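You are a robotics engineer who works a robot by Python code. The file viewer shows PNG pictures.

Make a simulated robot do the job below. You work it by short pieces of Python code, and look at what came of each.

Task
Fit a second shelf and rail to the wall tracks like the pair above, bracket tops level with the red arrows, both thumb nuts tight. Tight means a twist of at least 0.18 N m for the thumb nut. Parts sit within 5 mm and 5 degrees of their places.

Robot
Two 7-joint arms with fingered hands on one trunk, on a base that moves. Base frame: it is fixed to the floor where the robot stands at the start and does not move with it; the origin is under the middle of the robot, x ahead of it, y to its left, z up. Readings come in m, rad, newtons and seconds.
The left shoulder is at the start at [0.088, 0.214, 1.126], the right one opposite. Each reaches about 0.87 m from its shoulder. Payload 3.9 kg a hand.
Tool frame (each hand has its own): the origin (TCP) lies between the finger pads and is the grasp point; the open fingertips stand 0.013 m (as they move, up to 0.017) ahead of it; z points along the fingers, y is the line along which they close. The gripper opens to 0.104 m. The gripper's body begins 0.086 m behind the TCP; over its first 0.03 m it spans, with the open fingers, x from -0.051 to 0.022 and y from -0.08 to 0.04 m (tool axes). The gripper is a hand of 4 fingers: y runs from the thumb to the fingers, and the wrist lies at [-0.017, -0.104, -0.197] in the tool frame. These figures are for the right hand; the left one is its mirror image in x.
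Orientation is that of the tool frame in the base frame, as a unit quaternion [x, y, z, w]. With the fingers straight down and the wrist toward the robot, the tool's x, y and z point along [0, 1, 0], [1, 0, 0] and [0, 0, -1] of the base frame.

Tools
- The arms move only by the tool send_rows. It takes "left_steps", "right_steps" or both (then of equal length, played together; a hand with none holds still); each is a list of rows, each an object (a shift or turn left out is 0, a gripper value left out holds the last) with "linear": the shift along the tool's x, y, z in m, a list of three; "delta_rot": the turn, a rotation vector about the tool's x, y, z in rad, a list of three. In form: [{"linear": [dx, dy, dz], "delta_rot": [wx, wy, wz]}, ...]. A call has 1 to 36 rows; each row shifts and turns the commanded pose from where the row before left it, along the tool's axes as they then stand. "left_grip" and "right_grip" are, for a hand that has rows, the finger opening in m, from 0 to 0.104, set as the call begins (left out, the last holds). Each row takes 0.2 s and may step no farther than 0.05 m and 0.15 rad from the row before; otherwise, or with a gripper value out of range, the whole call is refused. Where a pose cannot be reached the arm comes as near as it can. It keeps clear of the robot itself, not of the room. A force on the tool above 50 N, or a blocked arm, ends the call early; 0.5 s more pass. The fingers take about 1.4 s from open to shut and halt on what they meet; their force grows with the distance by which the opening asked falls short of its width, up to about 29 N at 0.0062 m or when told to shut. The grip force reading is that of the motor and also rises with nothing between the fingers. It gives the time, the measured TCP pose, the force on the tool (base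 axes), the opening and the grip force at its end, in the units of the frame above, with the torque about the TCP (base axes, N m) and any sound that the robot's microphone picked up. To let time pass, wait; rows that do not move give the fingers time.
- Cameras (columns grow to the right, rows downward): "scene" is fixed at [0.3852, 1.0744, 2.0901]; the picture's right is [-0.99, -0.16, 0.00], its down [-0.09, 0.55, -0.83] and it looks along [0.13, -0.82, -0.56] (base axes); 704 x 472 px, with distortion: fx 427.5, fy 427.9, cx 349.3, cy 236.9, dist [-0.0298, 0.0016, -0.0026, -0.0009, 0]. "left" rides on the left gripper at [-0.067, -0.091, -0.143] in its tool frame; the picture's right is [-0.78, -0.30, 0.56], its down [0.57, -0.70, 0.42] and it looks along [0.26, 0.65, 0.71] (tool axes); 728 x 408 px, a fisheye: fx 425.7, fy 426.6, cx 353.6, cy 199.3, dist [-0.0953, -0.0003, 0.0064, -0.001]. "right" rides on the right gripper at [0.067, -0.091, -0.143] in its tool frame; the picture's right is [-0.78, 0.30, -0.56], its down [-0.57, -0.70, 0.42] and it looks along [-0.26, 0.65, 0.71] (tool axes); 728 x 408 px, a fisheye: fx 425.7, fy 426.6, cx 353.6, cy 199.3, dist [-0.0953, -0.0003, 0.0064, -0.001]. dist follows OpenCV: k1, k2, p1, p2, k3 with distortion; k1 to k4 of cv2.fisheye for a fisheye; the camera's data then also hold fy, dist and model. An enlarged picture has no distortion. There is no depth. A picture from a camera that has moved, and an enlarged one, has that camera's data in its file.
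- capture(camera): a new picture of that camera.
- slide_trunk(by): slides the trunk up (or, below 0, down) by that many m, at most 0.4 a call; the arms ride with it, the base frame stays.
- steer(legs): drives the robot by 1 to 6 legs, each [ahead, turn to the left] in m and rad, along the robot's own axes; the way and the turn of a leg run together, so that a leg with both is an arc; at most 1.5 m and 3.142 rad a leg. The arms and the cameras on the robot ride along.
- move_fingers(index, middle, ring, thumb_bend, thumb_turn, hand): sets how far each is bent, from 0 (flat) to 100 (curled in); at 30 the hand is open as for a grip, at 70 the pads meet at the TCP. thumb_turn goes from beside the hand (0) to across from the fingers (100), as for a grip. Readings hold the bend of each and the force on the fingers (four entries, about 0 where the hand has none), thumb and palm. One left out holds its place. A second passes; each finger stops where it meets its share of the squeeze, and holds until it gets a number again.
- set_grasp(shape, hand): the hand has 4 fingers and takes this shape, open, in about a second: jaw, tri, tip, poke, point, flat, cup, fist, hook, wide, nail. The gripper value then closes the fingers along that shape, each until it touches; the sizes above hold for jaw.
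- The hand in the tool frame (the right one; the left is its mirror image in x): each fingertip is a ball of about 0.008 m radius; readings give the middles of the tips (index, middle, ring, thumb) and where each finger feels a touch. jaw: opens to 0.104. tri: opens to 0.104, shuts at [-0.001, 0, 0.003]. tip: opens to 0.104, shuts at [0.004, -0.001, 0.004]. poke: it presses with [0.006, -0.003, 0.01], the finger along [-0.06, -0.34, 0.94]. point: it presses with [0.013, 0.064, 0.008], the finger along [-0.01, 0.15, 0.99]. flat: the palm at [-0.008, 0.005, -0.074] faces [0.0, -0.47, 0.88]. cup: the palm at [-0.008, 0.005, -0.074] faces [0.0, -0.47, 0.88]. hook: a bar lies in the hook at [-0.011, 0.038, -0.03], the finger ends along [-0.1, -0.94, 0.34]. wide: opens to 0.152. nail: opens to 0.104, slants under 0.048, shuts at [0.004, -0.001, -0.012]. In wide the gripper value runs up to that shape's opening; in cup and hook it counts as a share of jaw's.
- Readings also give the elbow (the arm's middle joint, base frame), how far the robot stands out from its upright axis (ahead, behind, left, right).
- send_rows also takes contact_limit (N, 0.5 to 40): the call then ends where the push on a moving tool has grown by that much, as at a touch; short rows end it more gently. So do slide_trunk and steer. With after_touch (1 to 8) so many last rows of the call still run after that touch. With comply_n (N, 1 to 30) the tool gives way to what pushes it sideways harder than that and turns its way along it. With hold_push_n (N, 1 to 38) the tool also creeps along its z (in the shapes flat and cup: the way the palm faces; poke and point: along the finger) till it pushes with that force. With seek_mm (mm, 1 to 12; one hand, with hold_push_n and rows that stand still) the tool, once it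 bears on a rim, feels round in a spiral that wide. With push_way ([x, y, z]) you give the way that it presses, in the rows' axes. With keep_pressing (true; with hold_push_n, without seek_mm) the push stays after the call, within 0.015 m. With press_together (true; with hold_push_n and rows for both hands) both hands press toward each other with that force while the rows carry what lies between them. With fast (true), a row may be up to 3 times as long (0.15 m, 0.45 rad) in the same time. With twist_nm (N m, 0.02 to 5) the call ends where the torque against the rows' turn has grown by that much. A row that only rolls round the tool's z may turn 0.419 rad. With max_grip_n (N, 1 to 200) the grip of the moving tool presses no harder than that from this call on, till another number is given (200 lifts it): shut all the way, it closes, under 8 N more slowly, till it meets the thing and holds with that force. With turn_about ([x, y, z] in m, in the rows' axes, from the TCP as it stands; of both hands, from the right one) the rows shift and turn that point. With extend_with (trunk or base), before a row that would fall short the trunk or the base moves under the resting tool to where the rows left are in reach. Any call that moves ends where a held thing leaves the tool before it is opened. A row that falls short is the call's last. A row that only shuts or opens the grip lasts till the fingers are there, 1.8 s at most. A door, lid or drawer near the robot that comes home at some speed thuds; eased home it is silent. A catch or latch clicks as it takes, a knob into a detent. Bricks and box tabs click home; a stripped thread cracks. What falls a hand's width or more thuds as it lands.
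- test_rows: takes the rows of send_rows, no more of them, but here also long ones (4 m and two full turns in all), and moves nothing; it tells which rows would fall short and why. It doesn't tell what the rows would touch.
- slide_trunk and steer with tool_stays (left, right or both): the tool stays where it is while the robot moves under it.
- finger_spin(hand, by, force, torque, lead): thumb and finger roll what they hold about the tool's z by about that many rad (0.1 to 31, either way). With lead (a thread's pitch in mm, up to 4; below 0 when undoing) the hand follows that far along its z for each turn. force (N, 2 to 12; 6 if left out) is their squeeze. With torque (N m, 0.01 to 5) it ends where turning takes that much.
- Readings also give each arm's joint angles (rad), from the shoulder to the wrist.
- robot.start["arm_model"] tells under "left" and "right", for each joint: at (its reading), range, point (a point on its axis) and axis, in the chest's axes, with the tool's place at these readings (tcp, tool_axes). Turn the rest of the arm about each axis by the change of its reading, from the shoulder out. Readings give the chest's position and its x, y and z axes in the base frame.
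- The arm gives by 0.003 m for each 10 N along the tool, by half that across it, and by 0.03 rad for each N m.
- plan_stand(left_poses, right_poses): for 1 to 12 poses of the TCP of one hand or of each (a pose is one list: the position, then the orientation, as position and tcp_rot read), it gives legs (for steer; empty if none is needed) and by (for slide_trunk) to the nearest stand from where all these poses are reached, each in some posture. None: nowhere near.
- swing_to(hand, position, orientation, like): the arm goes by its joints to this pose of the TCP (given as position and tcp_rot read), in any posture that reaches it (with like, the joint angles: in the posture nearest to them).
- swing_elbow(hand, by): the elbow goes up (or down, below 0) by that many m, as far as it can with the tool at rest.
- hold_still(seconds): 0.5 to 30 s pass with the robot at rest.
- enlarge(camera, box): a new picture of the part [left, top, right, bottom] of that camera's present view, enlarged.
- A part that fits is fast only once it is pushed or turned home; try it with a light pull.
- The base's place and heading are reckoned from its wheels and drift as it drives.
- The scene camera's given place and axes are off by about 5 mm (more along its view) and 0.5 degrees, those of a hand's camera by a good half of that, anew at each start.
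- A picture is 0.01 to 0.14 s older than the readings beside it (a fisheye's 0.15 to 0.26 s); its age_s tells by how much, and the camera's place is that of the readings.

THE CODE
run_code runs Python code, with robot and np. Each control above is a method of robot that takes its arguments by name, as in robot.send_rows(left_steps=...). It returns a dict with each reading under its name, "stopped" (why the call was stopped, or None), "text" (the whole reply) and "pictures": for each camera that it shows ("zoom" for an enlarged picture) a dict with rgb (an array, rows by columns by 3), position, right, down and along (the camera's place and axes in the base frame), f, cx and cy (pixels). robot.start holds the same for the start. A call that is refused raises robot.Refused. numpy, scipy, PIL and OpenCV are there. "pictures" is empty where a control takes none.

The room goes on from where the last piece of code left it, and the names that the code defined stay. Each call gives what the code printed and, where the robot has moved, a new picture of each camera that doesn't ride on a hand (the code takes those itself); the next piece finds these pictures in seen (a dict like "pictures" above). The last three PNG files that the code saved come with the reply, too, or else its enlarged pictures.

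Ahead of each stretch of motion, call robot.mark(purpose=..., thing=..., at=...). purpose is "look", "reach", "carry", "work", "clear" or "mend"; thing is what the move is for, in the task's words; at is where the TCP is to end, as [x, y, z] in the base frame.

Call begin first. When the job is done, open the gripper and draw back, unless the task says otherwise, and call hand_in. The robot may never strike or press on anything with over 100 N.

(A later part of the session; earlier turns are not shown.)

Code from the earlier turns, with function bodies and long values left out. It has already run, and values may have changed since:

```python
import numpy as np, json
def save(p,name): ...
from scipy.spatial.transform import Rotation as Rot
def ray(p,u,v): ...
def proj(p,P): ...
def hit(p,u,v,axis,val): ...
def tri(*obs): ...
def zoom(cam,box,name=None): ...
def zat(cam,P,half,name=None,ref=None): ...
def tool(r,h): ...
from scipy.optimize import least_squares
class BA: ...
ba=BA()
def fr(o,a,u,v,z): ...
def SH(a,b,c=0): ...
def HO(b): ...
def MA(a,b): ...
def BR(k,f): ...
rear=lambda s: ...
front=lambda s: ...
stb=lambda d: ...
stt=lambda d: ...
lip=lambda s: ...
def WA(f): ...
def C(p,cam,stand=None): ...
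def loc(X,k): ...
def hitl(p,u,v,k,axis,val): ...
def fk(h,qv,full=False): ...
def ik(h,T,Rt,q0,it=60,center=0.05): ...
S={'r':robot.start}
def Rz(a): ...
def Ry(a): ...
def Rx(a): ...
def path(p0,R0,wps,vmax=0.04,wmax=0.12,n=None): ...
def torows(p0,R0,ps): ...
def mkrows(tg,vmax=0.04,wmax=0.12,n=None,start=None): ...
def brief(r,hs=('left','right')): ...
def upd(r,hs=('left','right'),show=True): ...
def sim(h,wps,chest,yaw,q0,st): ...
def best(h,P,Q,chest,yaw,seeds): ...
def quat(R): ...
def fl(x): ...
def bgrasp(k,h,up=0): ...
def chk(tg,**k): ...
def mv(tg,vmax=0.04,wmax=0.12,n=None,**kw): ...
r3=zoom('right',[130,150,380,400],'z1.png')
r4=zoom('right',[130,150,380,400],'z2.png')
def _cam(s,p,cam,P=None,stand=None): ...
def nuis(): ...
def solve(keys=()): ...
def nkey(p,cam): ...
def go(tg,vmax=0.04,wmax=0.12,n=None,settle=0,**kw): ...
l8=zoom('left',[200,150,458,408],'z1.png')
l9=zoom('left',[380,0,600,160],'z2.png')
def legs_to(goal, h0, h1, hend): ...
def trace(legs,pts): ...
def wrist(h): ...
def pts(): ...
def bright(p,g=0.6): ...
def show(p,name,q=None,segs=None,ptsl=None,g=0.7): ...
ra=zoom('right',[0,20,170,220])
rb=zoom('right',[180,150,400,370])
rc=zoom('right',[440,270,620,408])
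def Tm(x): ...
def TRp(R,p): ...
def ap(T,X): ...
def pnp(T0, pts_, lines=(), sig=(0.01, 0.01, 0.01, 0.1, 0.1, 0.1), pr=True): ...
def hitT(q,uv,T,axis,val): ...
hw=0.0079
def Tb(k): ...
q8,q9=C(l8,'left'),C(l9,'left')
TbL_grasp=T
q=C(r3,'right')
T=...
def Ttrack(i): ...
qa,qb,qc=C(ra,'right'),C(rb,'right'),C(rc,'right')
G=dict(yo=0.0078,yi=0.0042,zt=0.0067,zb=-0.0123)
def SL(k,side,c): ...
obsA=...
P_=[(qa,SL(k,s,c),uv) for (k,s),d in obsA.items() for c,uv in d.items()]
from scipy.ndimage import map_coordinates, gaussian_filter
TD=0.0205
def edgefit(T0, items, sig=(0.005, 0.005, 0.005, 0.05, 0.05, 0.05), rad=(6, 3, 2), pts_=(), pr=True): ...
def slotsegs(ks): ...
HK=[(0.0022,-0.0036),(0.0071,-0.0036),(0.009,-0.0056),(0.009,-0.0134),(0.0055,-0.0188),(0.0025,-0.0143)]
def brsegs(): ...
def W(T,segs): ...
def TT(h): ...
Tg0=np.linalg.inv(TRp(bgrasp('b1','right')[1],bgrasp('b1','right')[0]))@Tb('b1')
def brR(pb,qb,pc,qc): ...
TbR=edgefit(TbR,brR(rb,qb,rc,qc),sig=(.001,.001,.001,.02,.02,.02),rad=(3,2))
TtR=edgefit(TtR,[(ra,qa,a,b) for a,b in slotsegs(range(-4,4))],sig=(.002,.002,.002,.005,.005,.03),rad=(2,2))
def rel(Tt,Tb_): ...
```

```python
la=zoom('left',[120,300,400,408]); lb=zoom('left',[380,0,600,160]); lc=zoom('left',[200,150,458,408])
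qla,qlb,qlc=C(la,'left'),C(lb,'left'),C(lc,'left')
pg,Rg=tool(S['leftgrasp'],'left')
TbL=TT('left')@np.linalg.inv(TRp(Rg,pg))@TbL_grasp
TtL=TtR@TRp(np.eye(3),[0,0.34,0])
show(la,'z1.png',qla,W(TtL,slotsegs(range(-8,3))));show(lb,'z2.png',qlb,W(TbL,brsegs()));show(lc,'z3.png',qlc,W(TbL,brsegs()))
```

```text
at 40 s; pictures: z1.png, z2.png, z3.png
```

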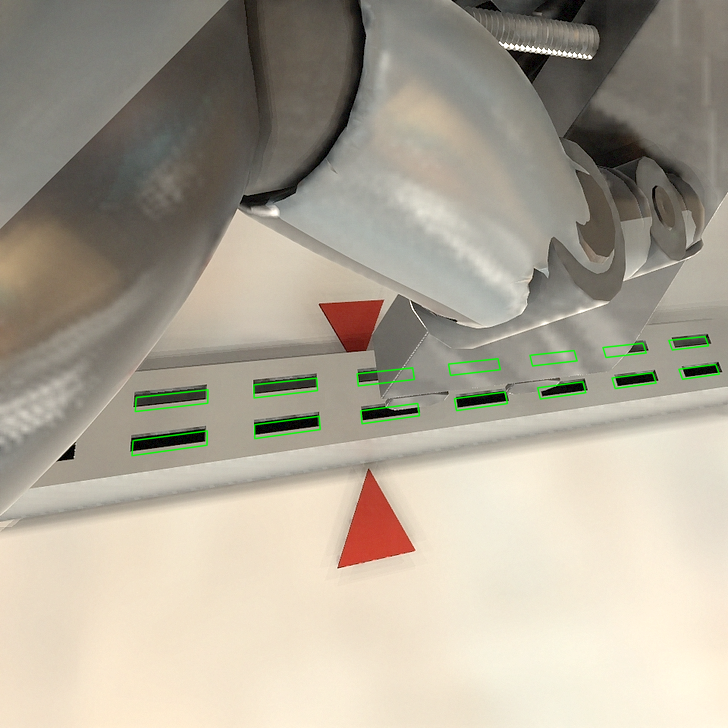

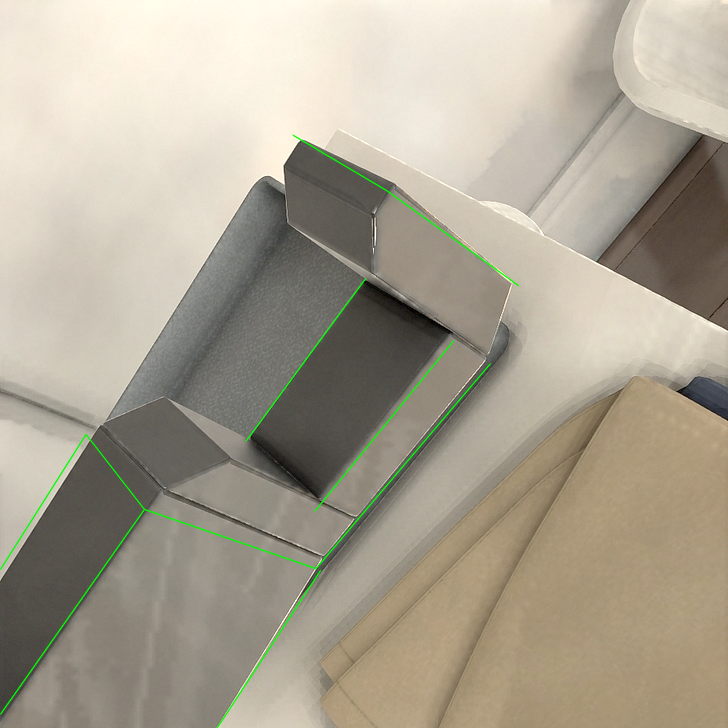

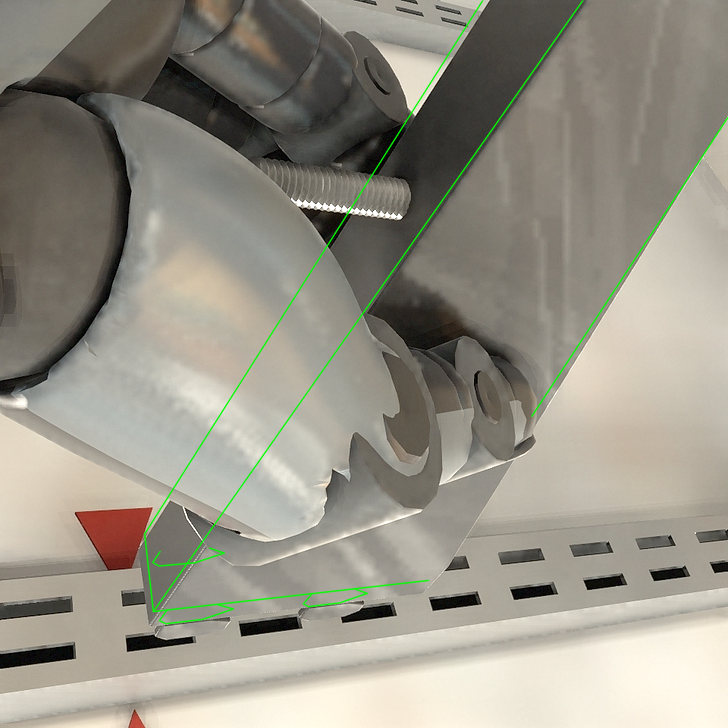

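```python
TbL=pnp(TbL,[(qlb,(-.1677,hw,0),(163,490)),(qlb,(-.1677,-hw,0),(102,427)),(qlb,(-.2028,hw,-.0018),(396,183)),(qlb,(-.2028,-hw,-.0018),(301,140)),(qlb,(-.1743,hw,-.0219),(321,499)),(qlb,(-.1958,hw,-.0214),(451,335)),(qlb,(-.1681,hw,-.0286),(324,556)),(qlb,(-.174,hw,-.0286),(356,517)),(qlb,(-.1958,hw,-.0287),(485,360)),(qlb,(-.2028,hw,-.0241),(511,285)),
 (qlc,(0,hw,0),(150,625)),(qlc,(0,-hw,0),(140,549)),(qlc,(0,hw,-.064),(434,592))],[(qlc,(0,hw,0),(-.16,hw,0),(588,0)),(qlc,(0,-hw,0),(-.16,-hw,0),(493,0))],sig=(.004,.004,.004,.1,.1,.1))
itL=[(la,qla,a,b) for a,b in slotsegs([1,2,-4])]+[(lc,qlc,a,b) for a,b in slotsegs(range(-8,-3))]
TtL=edgefit(TtL,itL,sig=(.003,.003,.003,.005,.005,.01),rad=(5,3,2))
D=rel(TtL,TbL); print('track rot',Rot.from_matrix(TtL[:3,:3]).as_rotvec(),TtL[:3,3], 'yaw from both',np.arctan2(-(TtL[0,3]-TtR[0,3]),TtL[1,3]-TtR[1,3]),np.linalg.norm(TtL[:3,3]-TtR[:3,3]))
show(la,'z1.png',qla,W(TtL,slotsegs(range(-8,3))));show(lb,'z2.png',qlb,W(TbL,brsegs()));show(lc,'z3.png',qlc,W(TbL,brsegs())+W(TtL,slotsegs(range(-8,3))))
```

```text
delta [-0.001   0.0031  0.0012 -0.0031 -0.0346  0.043 ] sd [0.     0.0002 0.0002 0.0047 0.0013 0.0014] res [ 0.5  1.7  0.2 -1.3 -1.   3.3  0.3  0.7  1.2  0.5  0.1 -1.8 -2.6  0.  -2.7  0.4  0.5 -2.1  1.2 -2.2  0.8  0.1  0.7 -1.8 -8.2  3.3  1.5 -0.7]
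n 163 med 0.46 delta [-0.003   0.0002  0.0009  0.0031  0.0021  0.0014] sd [0.0006 0.0003 0.0002 0.0012 0.0028 0.008 ]
bracket in track frame mm [-81.64  26.88  28.6 ] rot deg [-0.2  -2.29  1.83]
track rot [ 0.0005  0.0027 -0.2595] [ 0.7135 -0.6431  1.16  ] yaw from both -0.2519331987014066 0.34024375773053483
at 40 s; pictures: z1.png, z2.png, z3.png
```

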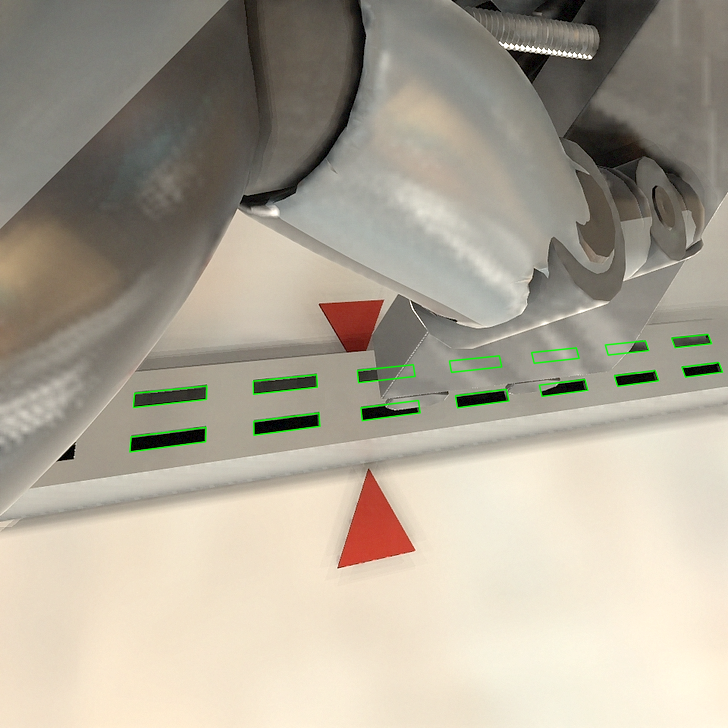

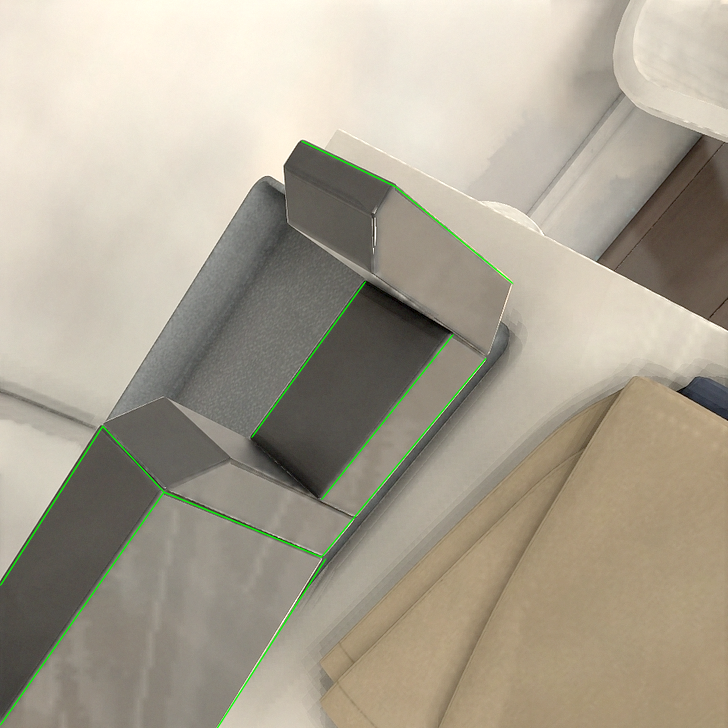

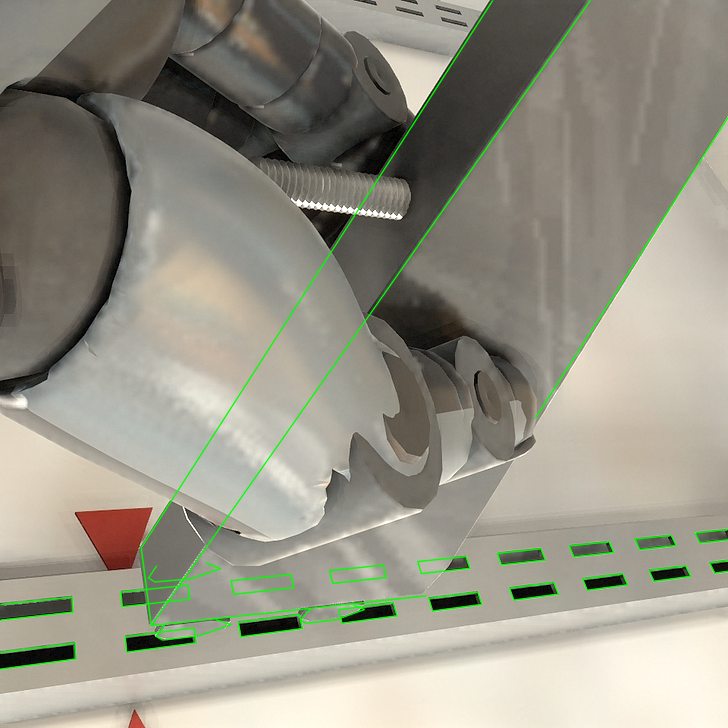

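```python
YW=-0.255
TtR=TRp(Rz(YW),TtR[:3,3]); TtL=TRp(Rz(YW),TtL[:3,3])
inv=np.linalg.inv
GH={'right':inv(TT('right'))@TbR,'left':inv(TT('left'))@TbL}; Tt={'right':TtR,'left':TtL}
def tcp_for(h,x,y,z,rot=(0,0,0)):
    T=Tt[h]@Tm(np.r_[x,y,z,rot])@inv(GH[h]); return T[:3,3],T[:3,:3]
tg={h:[tcp_for(h,-0.017,0,0.0084)] for h in GH}
print(tg)
robot.mark(purpose='carry',thing='brackets',at=fl(tg['right'][0][0]))
r=mv(tg,vmax=0.025,settle=2)
ra=zoom('right',[110,110,330,330]); rb=zoom('right',[180,150,400,370]); rc=zoom('right',[440,270,620,408])
qa,qb,qc=C(ra,'right'),C(rb,'right'),C(rc,'right')
TbR=edgefit(TT('right')@GH['right'],brR(rb,qb,rc,qc),sig=(.002,.002,.002,.03,.03,.03),rad=(8,4,2))
la=zoom('left',[100,250,360,408]); qla=C(la,'left')
show(ra,'z1.png',qa,W(TbR,brsegs())+W(TtR,slotsegs(range(-8,4))))
show(la,'z2.png',qla,W(TT('left')@GH['left'],brsegs())+W(TtL,slotsegs(range(-8,4))))
```

```text
{'right': [(array([ 0.5507, -0.9525,  1.1529]), array([[ 0.8971, -0.1937,  0.397 ],
       [-0.1603, -0.9802, -0.1161],
       [ 0.4117,  0.0405, -0.9104]]))], 'left': [(array([ 0.6187, -0.6196,  1.1434]), array([[ 0.8783, -0.3006,  0.3718],
       [-0.2769, -0.9537, -0.1171],
       [ 0.3898, -0.0001, -0.9209]]))]}
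t 43.0 stopped None base [0.0217, -0.387, -0.736] chest [0.0245, -0.3867, 1.2405]
right [0.5502, -0.9497, 1.154] [0.973, -0.091, 0.209, 0.04] F [0.0, -0.2, -1.1] T [-0.01, -0.01, -0.01] open 0.0076 gf 29.0 ff [14.8, 10.0, 1.8, 0.1, 26.6, 0.0] q [1.564, 0.562, -1.314, 1.236, 0.857, -1.532, 2.164] el [0.1291, -0.8344, 1.2799]
left [0.618, -0.6199, 1.1439] [0.969, -0.149, 0.197, 0.028] F [0.3, 0.2, -1.8] T [0.05, 0.0, 0.01] open 0.0051 gf 29.1 ff [17.9, 6.2, 5.1, 0.1, 29.3, 0.1] q [0.883, 1.435, -0.616, 2.07, 1.536, -1.025, -0.4] el [0.5055, -0.1677, 1.2541]
{'left_mean force': [0.1, 0.01, -1.44], 'left_touch': [[-0.0079, 0.007, 0.0052], [0.0111, 0.0054, 0.0044], [0.0294, 0.0048, -0.0001], [-0.0002, -0.0095, 0.0033]], 'right_mean force': [-0.14, -0.18, -1.12], 'right_touch': [[0.008, 0.0081, 0.0031], [-0.0122, 0.0055, 0.0041], [-0.0301, 0.0052, -0.0009], [-0.0006, -0.0092, 0.0026]], "left joints allow a turn about the tool's z of": [2.967, -2.793], "right joints allow a turn about the tool's z of": [0.524, -1.571]}
right err mm [-0.5  2.8  1.1] rot [ 0.0002 -0.0025  0.0001]
left err mm [-0.7 -0.3  0.5] rot [ 0.0041 -0.0013  0.0011]
n 105 med 0.2 delta [-0.0011  0.0001  0.0017  0.0009  0.0108 -0.0043] sd [0.0002 0.0003 0.0004 0.0017 0.0021 0.0013]
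at 43 s; pictures: scene, z1.png, z2.png
```

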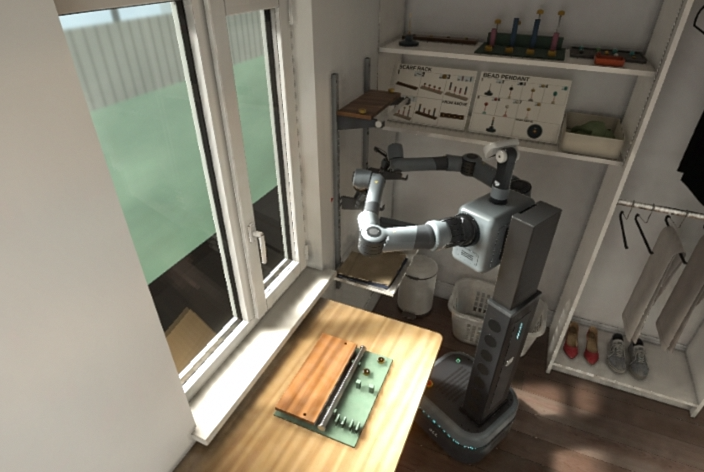

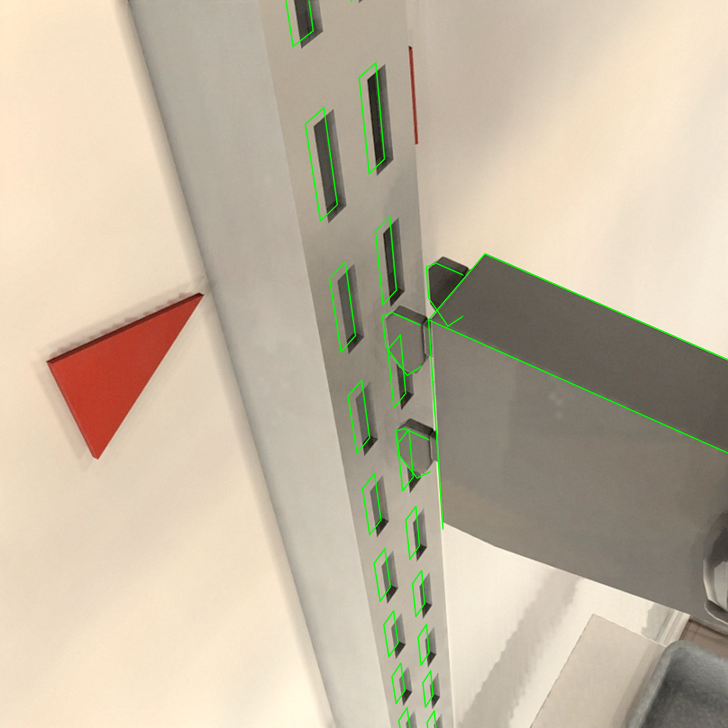

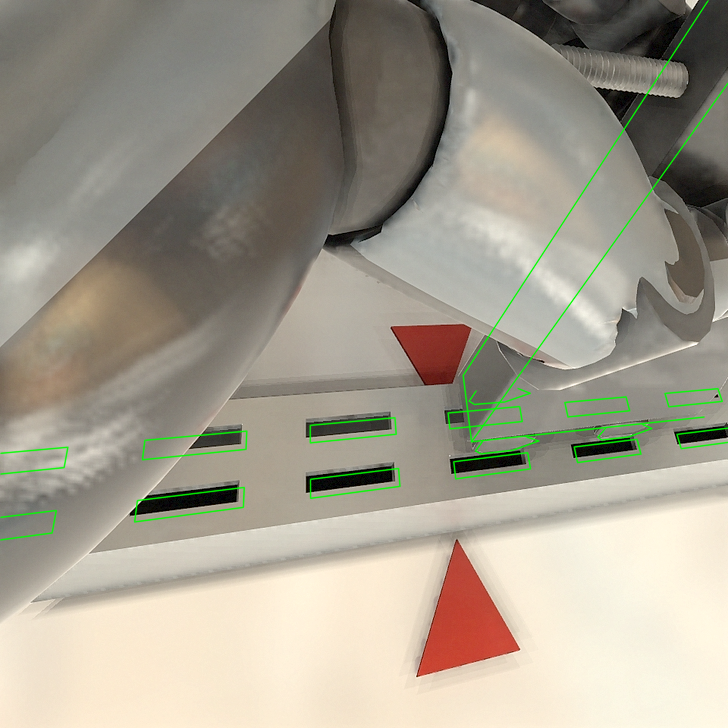

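```python
T_=pnp(TtR,[(qa,SL(1,'L','TL'),(314,124)),(qa,SL(1,'L','BL'),(329,221)),(qa,SL(1,'R','TL'),(368,79)),(qa,SL(1,'R','BL'),(377,175)),(qa,SL(0,'L','TL'),(338,277)),(qa,SL(0,'L','BL'),(348,351)),(qa,SL(-1,'L','BL'),(364,455))],sig=(.002,.002,.002,.003,.003,.005))
def slot1(k,s):
    c=[SL(k,s,x) for x in ('TL','TR','BR','BL')]; return [(c[i],c[(i+1)%4]) for i in range(4)]
def trkR(ra,qa,T_,ks):
    it=[(ra,qa,a,b) for k,s in ks for a,b in slot1(k,s)]
    return edgefit(T_,it,sig=(.002,.002,.002,.004,.004,.005),rad=(2,2))
ksR=[(k,s) for k in (2,1,0,-3,-4,-5) for s in 'LR']+[(-1,'L'),(-2,'L')]
TtR2=trkR(ra,qa,T_,ksR); D=rel(TtR2,TbR)
lb=zoom('left',[380,0,600,160]); lc=zoom('left',[200,150,458,408]); qlb,qlc=C(lb,'left'),C(lc,'left')
def brL(lb,qlb,lc,qlc):
    return [(lb,qlb,a,b) for a,b in [((-.13,hw,0),(-.1677,hw,0)),((-.13,-hw,0),(-.1677,-hw,0)),((-.1677,hw,0),(-.1677,-hw,0)),((-.1677,hw,0),(-.1681,hw,-.0286)),((-.174,hw,-.0286),(-.1958,hw,-.0287)),((-.1743,hw,-.0217),(-.1958,hw,-.0217)),((-.2028,hw,-.0018),(-.2028,hw,-.0241)),((-.2028,hw,-.0018),(-.2028,-hw,-.0018))]]+\
      [(lc,qlc,a,b) for a,b in [((-.1,hw,0),(-.15,hw,0)),((0,hw,0),(-.025,hw,0)),((-.13,-hw,0),(-.15,-hw,0)),((0,-hw,0),(-.012,-hw,0)),((0,hw,0),(0,-hw,0)),((0,hw,0),(0,hw,-.064)),((-.075,hw,-.0479),(-.135,hw,-.0363))]]
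TbL=edgefit(TT('left')@GH['left'],brL(lb,qlb,lc,qlc),sig=(.002,.002,.002,.02,.02,.02),rad=(6,3,2))
itL=[(la,qla,a,b) for k,s in [(1,'L'),(1,'R'),(0,'L'),(-1,'L'),(-2,'L')] for a,b in slot1(k,s)]+[(lc,qlc,a,b) for k in range(-8,-2) for s in 'LR' for a,b in slot1(k,s) if (s=='L' or k<-3)]
TtL2=edgefit(TtL@Tm(np.r_[0,-0.001,0.001,0,0,0]),itL,sig=(.002,.002,.002,.004,.004,.005),rad=(4,3,2)); D=rel(TtL2,TbL)
show(ra,'z1.png',qa,W(TbR,brsegs())+W(TtR2,slotsegs(range(-8,4))))
show(la,'z2.png',qla,W(TbL,brsegs())+W(TtL2,slotsegs(range(-8,4))))
show(lc,'z3.png',qlc,W(TbL,brsegs())+W(TtL2,slotsegs(range(-8,4))))
```

```text
delta [-0.001  -0.0007 -0.0003  0.0013  0.0017 -0.0012] sd [0.0004 0.0004 0.0006 0.0025 0.0023 0.0047] res [ 0.5  0.4 -0.1  0.2 -0.3 -0.8  0.2 -0.8 -0.5  1.5  0.4  0.8 -0.4 -1.6]
n 168 med 0.35 delta [-0.0007  0.0008  0.0009 -0.0031  0.0014 -0.004 ] sd [0.0003 0.0003 0.0004 0.0015 0.0012 0.0034]
bracket in track frame mm [-17.79   2.45  10.61] rot deg [0.2  0.31 0.06]
n 123 med 0.6 delta [ 0.0004 -0.0005  0.0009 -0.0058 -0.0047  0.0024] sd [0.     0.0001 0.0001 0.0025 0.001  0.0007]
n 109 med 0.21 delta [-0.0003 -0.0002  0.     -0.0004  0.0007 -0.0006] sd [0.0004 0.0002 0.0002 0.001  0.0022 0.0046]
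bracket in track frame mm [-16.97   0.16   8.8 ] rot deg [-0.06 -0.32  0.23]
at 43 s; pictures: z1.png, z2.png, z3.png
```

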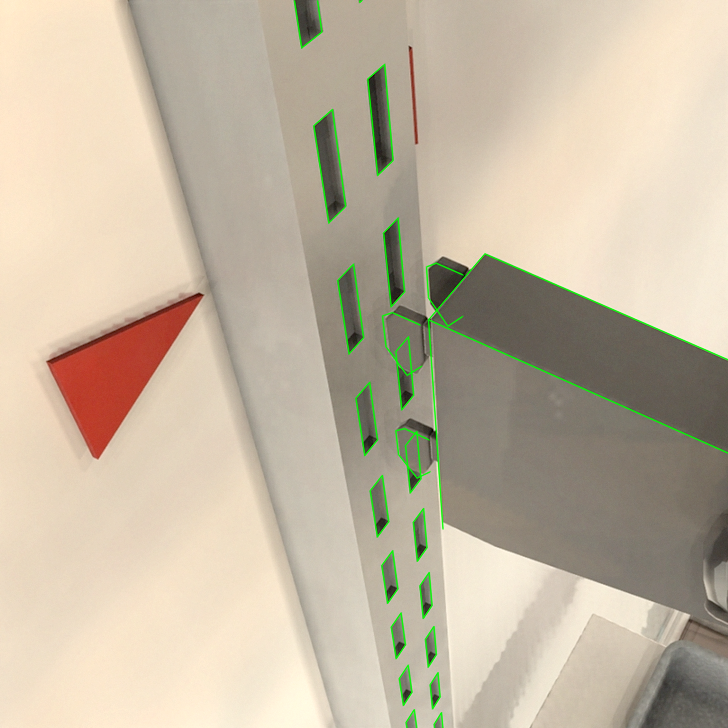

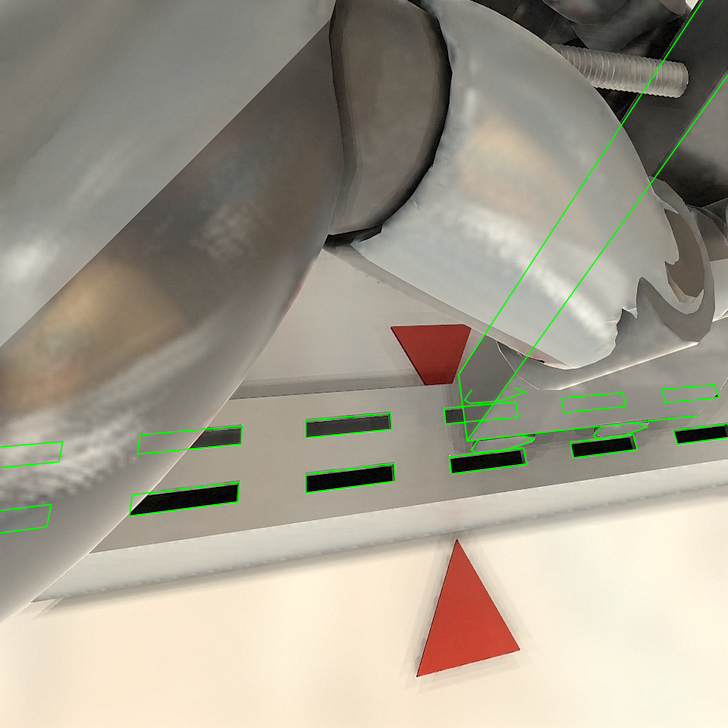

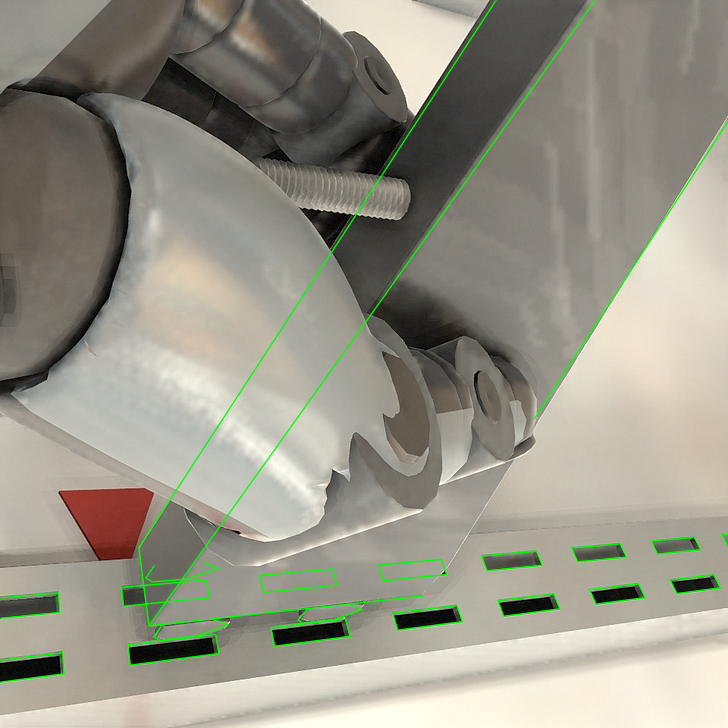

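```python
ld=zoom('left',[225,325,345,408]); qld=C(ld,'left')
show(lb,'z1.png',qlb,W(TbL,brsegs()))
show(ld,'z2.png',g=0.9)
show(ld,'z3.png',qld,W(TbL,brsegs())+W(TtL2,slotsegs(range(-8,4))),g=0.9)
```

```text
at 43 s; pictures: z1.png, z2.png, z3.png
```

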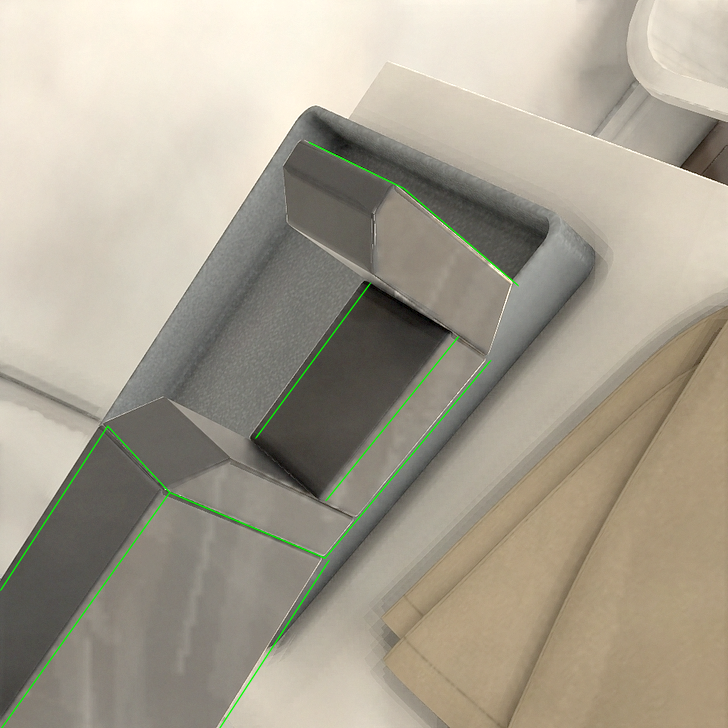

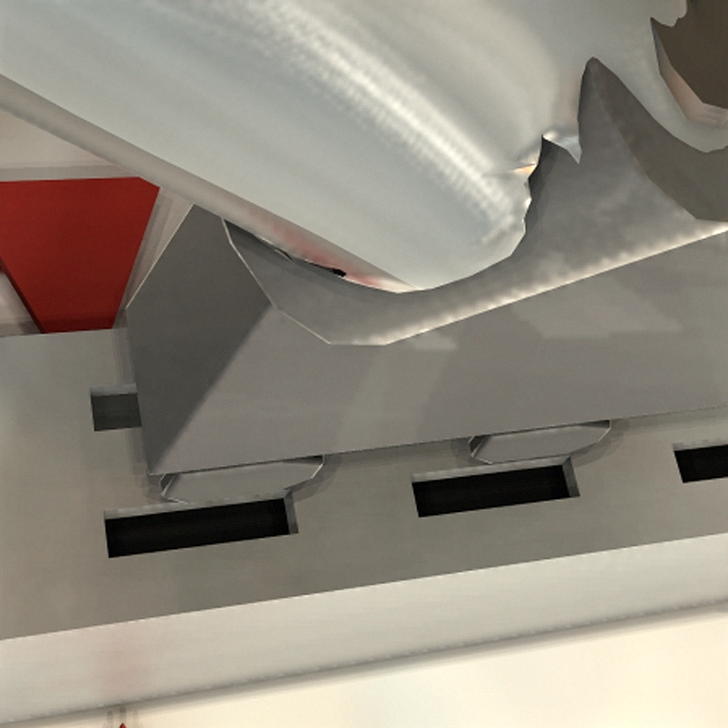

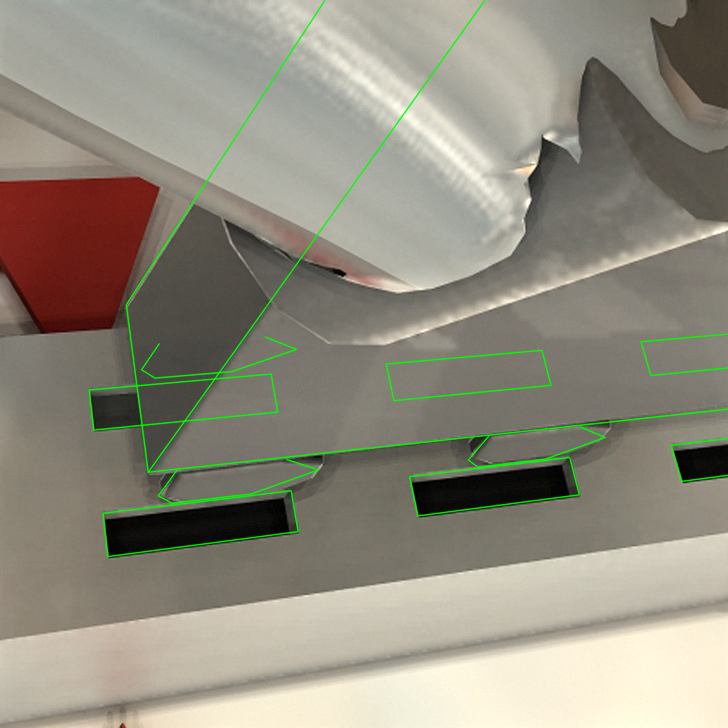

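```python
def drows(h,ds,rots=None):
    p,R=tool(S['r'],h); rows=[]
    for i,d in enumerate(ds):
        w_=np.zeros(3) if rots is None else np.array(rots[i])
        rows.append({'linear':fl(R.T@np.array(d)),'delta_rot':fl(R.T@w_)}); R=Rot.from_rotvec(w_).as_matrix()@R
    return rows
RW=Rz(YW)
def wv(u,v,z): return RW@np.array([u,v,z])*1e-3
robot.mark(purpose='carry',thing='left bracket',at=fl(tool(S['r'],'left')[0]+wv(17,0,0)))
dl=[wv(4,-0.15,0),wv(3,0,0)]+[wv(2,0,0)]*7
dr=[wv(3.3,-1.25,-0.95)]*2+[wv(0,0,0)]*7
p0={h:tool(S['r'],h)[0] for h in GH}
r=upd(robot.send_rows(left_steps=drows('left',dl),right_steps=drows('right',dr),contact_limit=6))
for h in GH: print(h,'moved',RW.T@(tool(r,h)[0]-p0[h])*1e3,'F',RW.T@np.array(r[h+'_wrist_force']))
upd(robot.hold_still(seconds=0.5),show=False)
def camT(q): return TRp(np.stack([q['right'],q['down'],q['along']],1),q['position'])
CB={'left':inv(camT(qld))@TbL,'right':inv(camT(qa))@TbR}
ld=zoom('left',[225,325,345,408]); qld=C(ld,'left')
show(ld,'z1.png',qld,W(camT(qld)@CB['left'],brsegs())+W(TtL2,slotsegs(range(-8,4))),g=0.9)
def measR():
    global ra,qa,TbR,TtR2
    ra=zoom('right',[110,110,330,330]); rb=zoom('right',[180,150,400,370]); rc=zoom('right',[440,270,620,408])
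    qa,qb,qc=C(ra,'right'),C(rb,'right'),C(rc,'right')
    TbR=edgefit(camT(qa)@CB['right'],brR(rb,qb,rc,qc),sig=(.001,.001,.001,.02,.02,.02),rad=(4,2)); CB['right']=inv(camT(qa))@TbR
    it=[(ra,qa,a,b) for k,s in [(2,'L'),(2,'R'),(1,'L'),(1,'R'),(-4,'L'),(-5,'L'),(-5,'R'),(-6,'L'),(-6,'R')] for a,b in slot1(k,s)]
    TtR2=edgefit(TtR2,it,sig=(.0015,.0015,.0015,.003,.003,.003),rad=(5,3,2))
    show(ra,'z2.png',qa,W(TbR,brsegs())+W(TtR2,slotsegs(range(-8,4))))
    return rel(TtR2,TbR)
D=measR()
```

```text
t 45.6 stopped stopped in row 9 (left hand): the force on the tool changed by as much as was asked; the commanded pose now lies on the row's line, as far along as the tool got base [0.0217, -0.3869, -0.736] chest [0.0236, -0.3858, 1.2408]
left [0.6358, -0.6239, 1.1419] [0.969, -0.15, 0.197, 0.028] F [-3.3, 1.1, -0.5] T [0.02, -0.04, 0.0] open 0.0046 gf 29.1 ff [18.5, 6.0, 3.7, 0.0, 28.5, 0.0] q [0.902, 1.396, -0.627, 2.0, 1.541, -1.042, -0.449] el [0.5055, -0.1777, 1.2536]
right [0.5559, -0.9547, 1.1531] [0.973, -0.091, 0.209, 0.04] F [-0.3, -0.9, -1.6] T [-0.02, 0.0, -0.01] open 0.0073 gf 29.1 ff [15.9, 8.9, 2.7, 0.1, 27.7, 0.0] q [1.567, 0.541, -1.318, 1.189, 0.857, -1.513, 2.149] el [0.1343, -0.829, 1.2779]
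{'left_touch': [[-0.0077, 0.0071, 0.0053], [0.0107, 0.0059, 0.0037], [0.0296, 0.0049, -0.0002], [-0.0004, -0.0099, 0.003]], 'right_touch': [[0.0081, 0.007, 0.0038], [-0.0105, 0.0059, 0.0037], [-0.0299, 0.0051, -0.0004], [0.0006, -0.0093, 0.0022]], "left joints allow a turn about the tool's z of": [2.967, -2.094], "right joints allow a turn about the tool's z of": [0.524, -1.571], 'stopped in row 9 (left hand)': "the force on the tool changed by as much as was asked; the commanded pose now lies on the row's line, as far along as the tool got"}
right moved [ 6.7769 -3.4005 -0.9   ] F [-0.0633 -0.9466 -1.6   ]
left moved [18.2334  0.6193 -2.    ] F [-3.4708  0.232  -0.5   ]
{'left_mean force': [-3.08, 0.57, -1.55], 'left_touch': [[-0.0083, 0.0073, 0.0047], [0.0114, 0.0065, 0.0046], [0.0291, 0.0041, 0.0003], [0.0, -0.0096, 0.0039]], 'right_mean force': [-0.05, -0.21, -1.22], 'right_touch': [[0.0087, 0.0069, 0.0043], [-0.011, 0.0061, 0.0041], [-0.0299, 0.0057, -0.0002], [-0.0004, -0.0092, 0.0028]]}
n 108 med 0.21 delta [-0.0003  0.0005  0.0007  0.003  -0.008   0.0032] sd [0.0002 0.0002 0.0003 0.0017 0.0019 0.0012]
n 26 med 0.37 delta [-0.0008  0.0007 -0.     -0.0034  0.0011 -0.0004] sd [0.0005 0.0006 0.0009 0.0028 0.0019 0.003 ]
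bracket in track frame mm [-10.77   0.05  11.13] rot deg [ 0.58 -0.33  0.36]
at 46 s; pictures: scene, z1.png, z2.png
```

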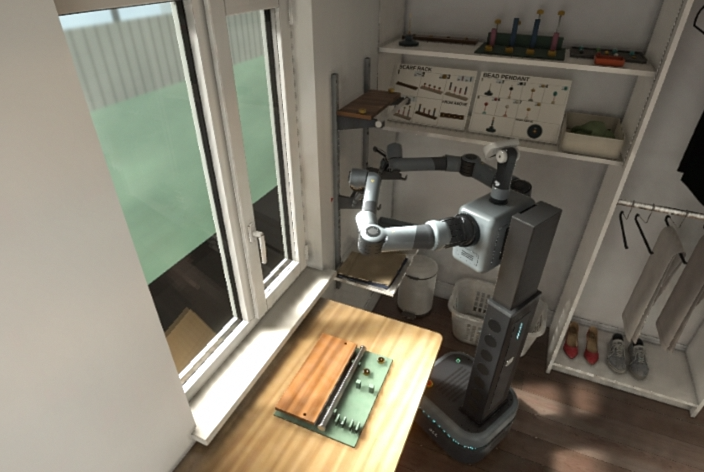

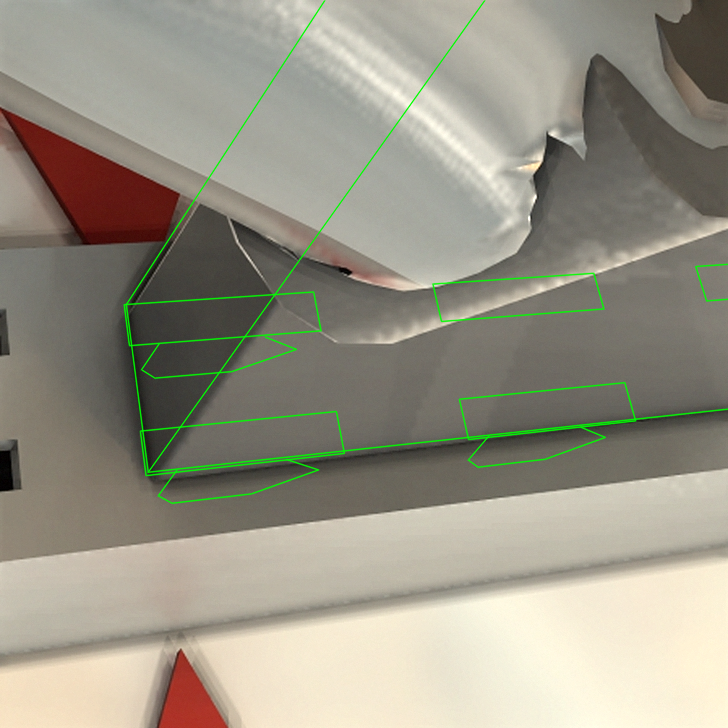

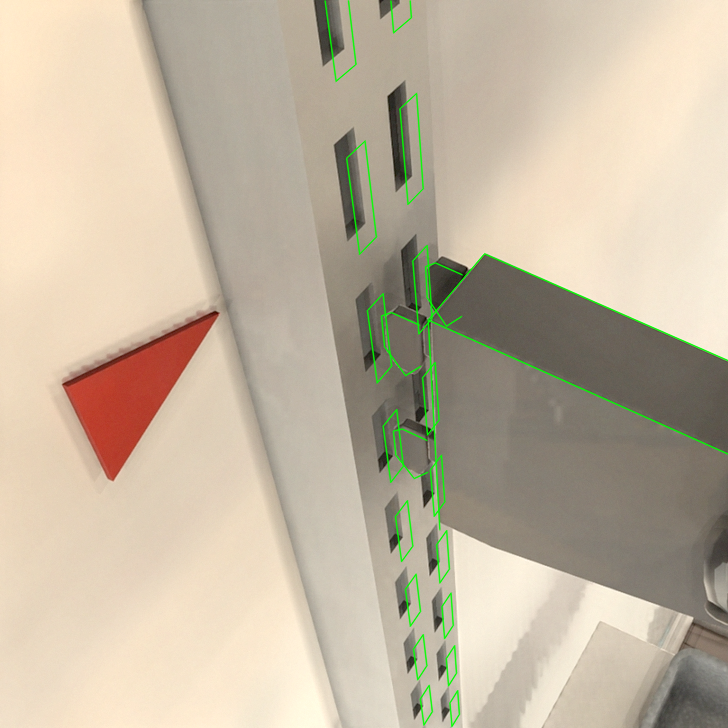

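```python
def coarse(T0,items,rng=0.004,step=0.0005):
    acc=None; gr=np.arange(-rng,rng+1e-9,step); Dl=np.array(np.meshgrid(gr,gr,gr)).reshape(3,-1).T
    pics={}
    for p,q,A,B in items: pics.setdefault(id(p),(p,q,[]))[2].append((np.array(A,float),np.array(B,float)))
    for p,q,segs in pics.values():
        g=gaussian_filter(np.log(np.asarray(p['rgb']).astype(float).mean(2)+6),1.5); gy,gx=np.gradient(g)
        X=[];N=[]
        for A,B in segs:
            a,b=proj(q,ap(T0,[A,B])); d=(b-a)/np.linalg.norm(b-a)
            for t in (.25,.5,.75): X.append(A+(B-A)*t); N.append([-d[1],d[0]])
        X=np.array(X);N=np.array(N); U=proj(q,ap(T0,(X[None]+Dl[:,None]).reshape(-1,3)))
        v=np.abs(map_coordinates(gx,[U[:,1],U[:,0]],order=1).reshape(len(Dl),-1)*N[:,0]+map_coordinates(gy,[U[:,1],U[:,0]],order=1).reshape(len(Dl),-1)*N[:,1])
        s=np.minimum(v,0.06).sum(1); acc=s if acc is None else acc+s
    acc=acc-0.002*acc.max()*(np.linalg.norm(Dl,axis=1)/rng)**2
    return T0@Tm(np.r_[Dl[acc.argmax()],0,0,0])
def measR(name='z2.png'):
    global ra,qa,TbR,TtR2
    ra=zoom('right',[110,110,330,330]); rb=zoom('right',[180,150,400,370]); rc=zoom('right',[440,270,620,408]); rd=zoom('right',[110,0,290,180])
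    qa,qb,qc,qd=C(ra,'right'),C(rb,'right'),C(rc,'right'),C(rd,'right')
    TbR=edgefit(camT(qa)@CB['right'],brR(rb,qb,rc,qc),sig=(.001,.001,.001,.02,.02,.02),rad=(4,2)); CB['right']=inv(camT(qa))@TbR
    it=[(ra,qa,a,b) for k,s in [(1,'L'),(1,'R'),(-4,'L'),(-5,'L'),(-5,'R'),(-6,'L'),(-6,'R')] for a,b in slot1(k,s)]+[(rd,qd,a,b) for a,b in slotsegs([1,2,3])]
    T_=coarse(TRp(RW,TtR2[:3,3]),it)
    TtR2=edgefit(T_,it,sig=(.0015,.0015,.0015,.004,.004,.004),rad=(4,2,2))
    show(ra,name,qa,W(TbR,brsegs())+W(TtR2,slotsegs(range(-8,4))))
    return rel(TtR2,TbR)
D=measR(); print(TtR2[:3,3],TtR[:3,3])
def measL(name='z1.png'):
    global TbL,TtL2,la,qla
    lb=zoom('left',[380,0,600,160]); lc=zoom('left',[200,150,458,408]); la=zoom('left',[130,270,330,408]); qlb,qlc,qla=C(lb,'left'),C(lc,'left'),C(la,'left')
    it=brL(lb,qlb,lc,qlc)
    TbL=edgefit(coarse(camT(qla)@CB['left'],it,0.002,0.00025),it,sig=(.001,.001,.001,.02,.02,.02),rad=(7,4,2)); CB['left']=inv(camT(qla))@TbL
    it=[(la,qla,a,b) for k,s in [(1,'L'),(1,'R'),(2,'L')] for a,b in slot1(k,s)]+[(lc,qlc,a,b) for a,b in slotsegs(range(-8,-3))]
    TtL2=edgefit(coarse(TRp(RW,TtL2[:3,3]),it),it,sig=(.0015,.0015,.0015,.004,.004,.004),rad=(4,2,2))
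    show(lc,name,qlc,W(TbL,brsegs())+W(TtL2,slotsegs(range(-8,4))))
    return rel(TtL2,TbL)
D=measL(); print(TtL2[:3,3],TtL[:3,3])
```

```text
n 108 med 0.22 delta [ 0.0001 -0.0001 -0.0001 -0.0003 -0.0011  0.0004] sd [0.0001 0.0002 0.0002 0.0017 0.0018 0.0012]
n 268 med 0.47 delta [ 0.0006 -0.0008 -0.0005 -0.0013  0.0018 -0.0067] sd [0.0001 0.0001 0.0001 0.0008 0.0006 0.0021]
bracket in track frame mm [-13.25   0.75  10.54] rot deg [ 0.34 -0.25  0.44]
[ 0.6288 -0.9727  1.1611] [ 0.6287 -0.9726  1.1601]
n 203 med 0.32 delta [ 0.0002  0.001  -0.0009  0.0062  0.0062  0.0083] sd [0.     0.0001 0.0001 0.0018 0.0009 0.0006]
n 85 med 0.22 delta [-0.0007 -0.      0.0002 -0.0001 -0.0003 -0.0009] sd [0.0005 0.0002 0.0002 0.0011 0.0024 0.004 ]
bracket in track frame mm [-0.31  0.55  8.01] rot deg [0.29 0.05 0.68]
[ 0.7136 -0.6449  1.1587] [ 0.7135 -0.6431  1.16  ]
at 46 s; pictures: z2.png, z1.png
```

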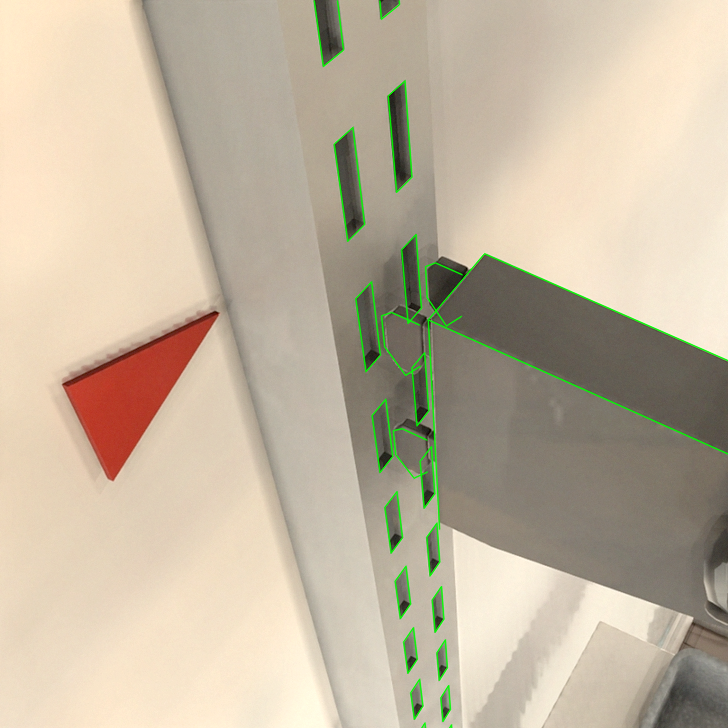

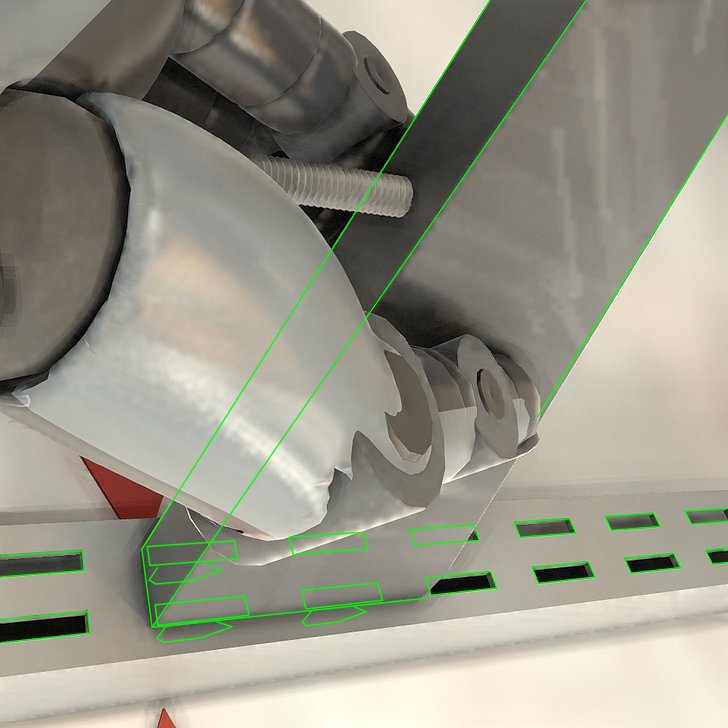

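```python
robot.mark(purpose='carry',thing='right bracket',at=fl(tool(S['r'],'right')[0]+wv(13,0,-2)))
dr=[wv(1.2,-0.4,-1.2),wv(1.2,-0.3,-0.7)]+[wv(2,0,0)]*8
p0={h:tool(S['r'],h)[0] for h in GH}
r=upd(robot.send_rows(right_steps=drows('right',dr),contact_limit=6),('right',))
h='right'; print(h,'moved',RW.T@(tool(r,h)[0]-p0[h])*1e3,'F',RW.T@np.array(r[h+'_wrist_force']))
upd(robot.hold_still(seconds=0.5),show=False)
D=measR()
```

```text
t 48.7 stopped stopped in row 10 (right hand): the force on the tool changed by as much as was asked; the commanded pose now lies on the row's line, as far along as the tool got base [0.0217, -0.387, -0.736] chest [0.0232, -0.3855, 1.2408]
right [0.5666, -0.9577, 1.1523] [0.973, -0.092, 0.207, 0.039] F [-3.1, 1.5, -1.1] T [0.03, -0.01, -0.02] open 0.0072 gf 29.2 ff [16.2, 8.6, 3.8, 0.1, 28.8, 0.1] q [1.581, 0.478, -1.325, 1.079, 0.862, -1.485, 2.115] el [0.1477, -0.815, 1.274]
{'left_touch': [[-0.0082, 0.0072, 0.005], [0.0113, 0.0065, 0.0041], [0.0297, 0.0048, -0.0001], [0.0007, -0.0101, 0.0037]], 'right_touch': [[0.0079, 0.0064, 0.0045], [-0.0111, 0.0063, 0.0039], [-0.0292, 0.0049, 0.0], [-0.0002, -0.0104, 0.0024]], "right joints allow a turn about the tool's z of": [0.349, -1.571], 'stopped in row 10 (right hand)': "the force on the tool changed by as much as was asked; the commanded pose now lies on the row's line, as far along as the tool got"}
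right moved [10.9172 -0.2544 -0.6   ] F [-3.3781  0.6695 -1.1   ]
{'left_mean force': [-2.35, 0.66, -1.65], 'left_touch': [[-0.0086, 0.0068, 0.0054], [0.0111, 0.0061, 0.0039], [0.0299, 0.005, 0.0003], [0.0006, -0.0098, 0.0027]], 'right_mean force': [-2.69, 1.24, -1.04], 'right_touch': [[0.0088, 0.0069, 0.0042], [-0.0111, 0.0056, 0.0042], [-0.0298, 0.0038, -0.0005], [0.0003, -0.0091, 0.0032]]}
n 106 med 0.05 delta [-0.0003  0.0001 -0.0007  0.0047  0.0105  0.0007] sd [0.0002 0.0003 0.0004 0.0017 0.0021 0.0013]
n 268 med 0.49 delta [ 0.0002 -0.0006 -0.0001 -0.0021  0.0011 -0.0048] sd [0.0001 0.0001 0.0001 0.001  0.0006 0.0019]
bracket in track frame mm [-0.98  0.24  8.29] rot deg [0.65 0.52 0.19]
at 49 s; pictures: scene, z2.png
```

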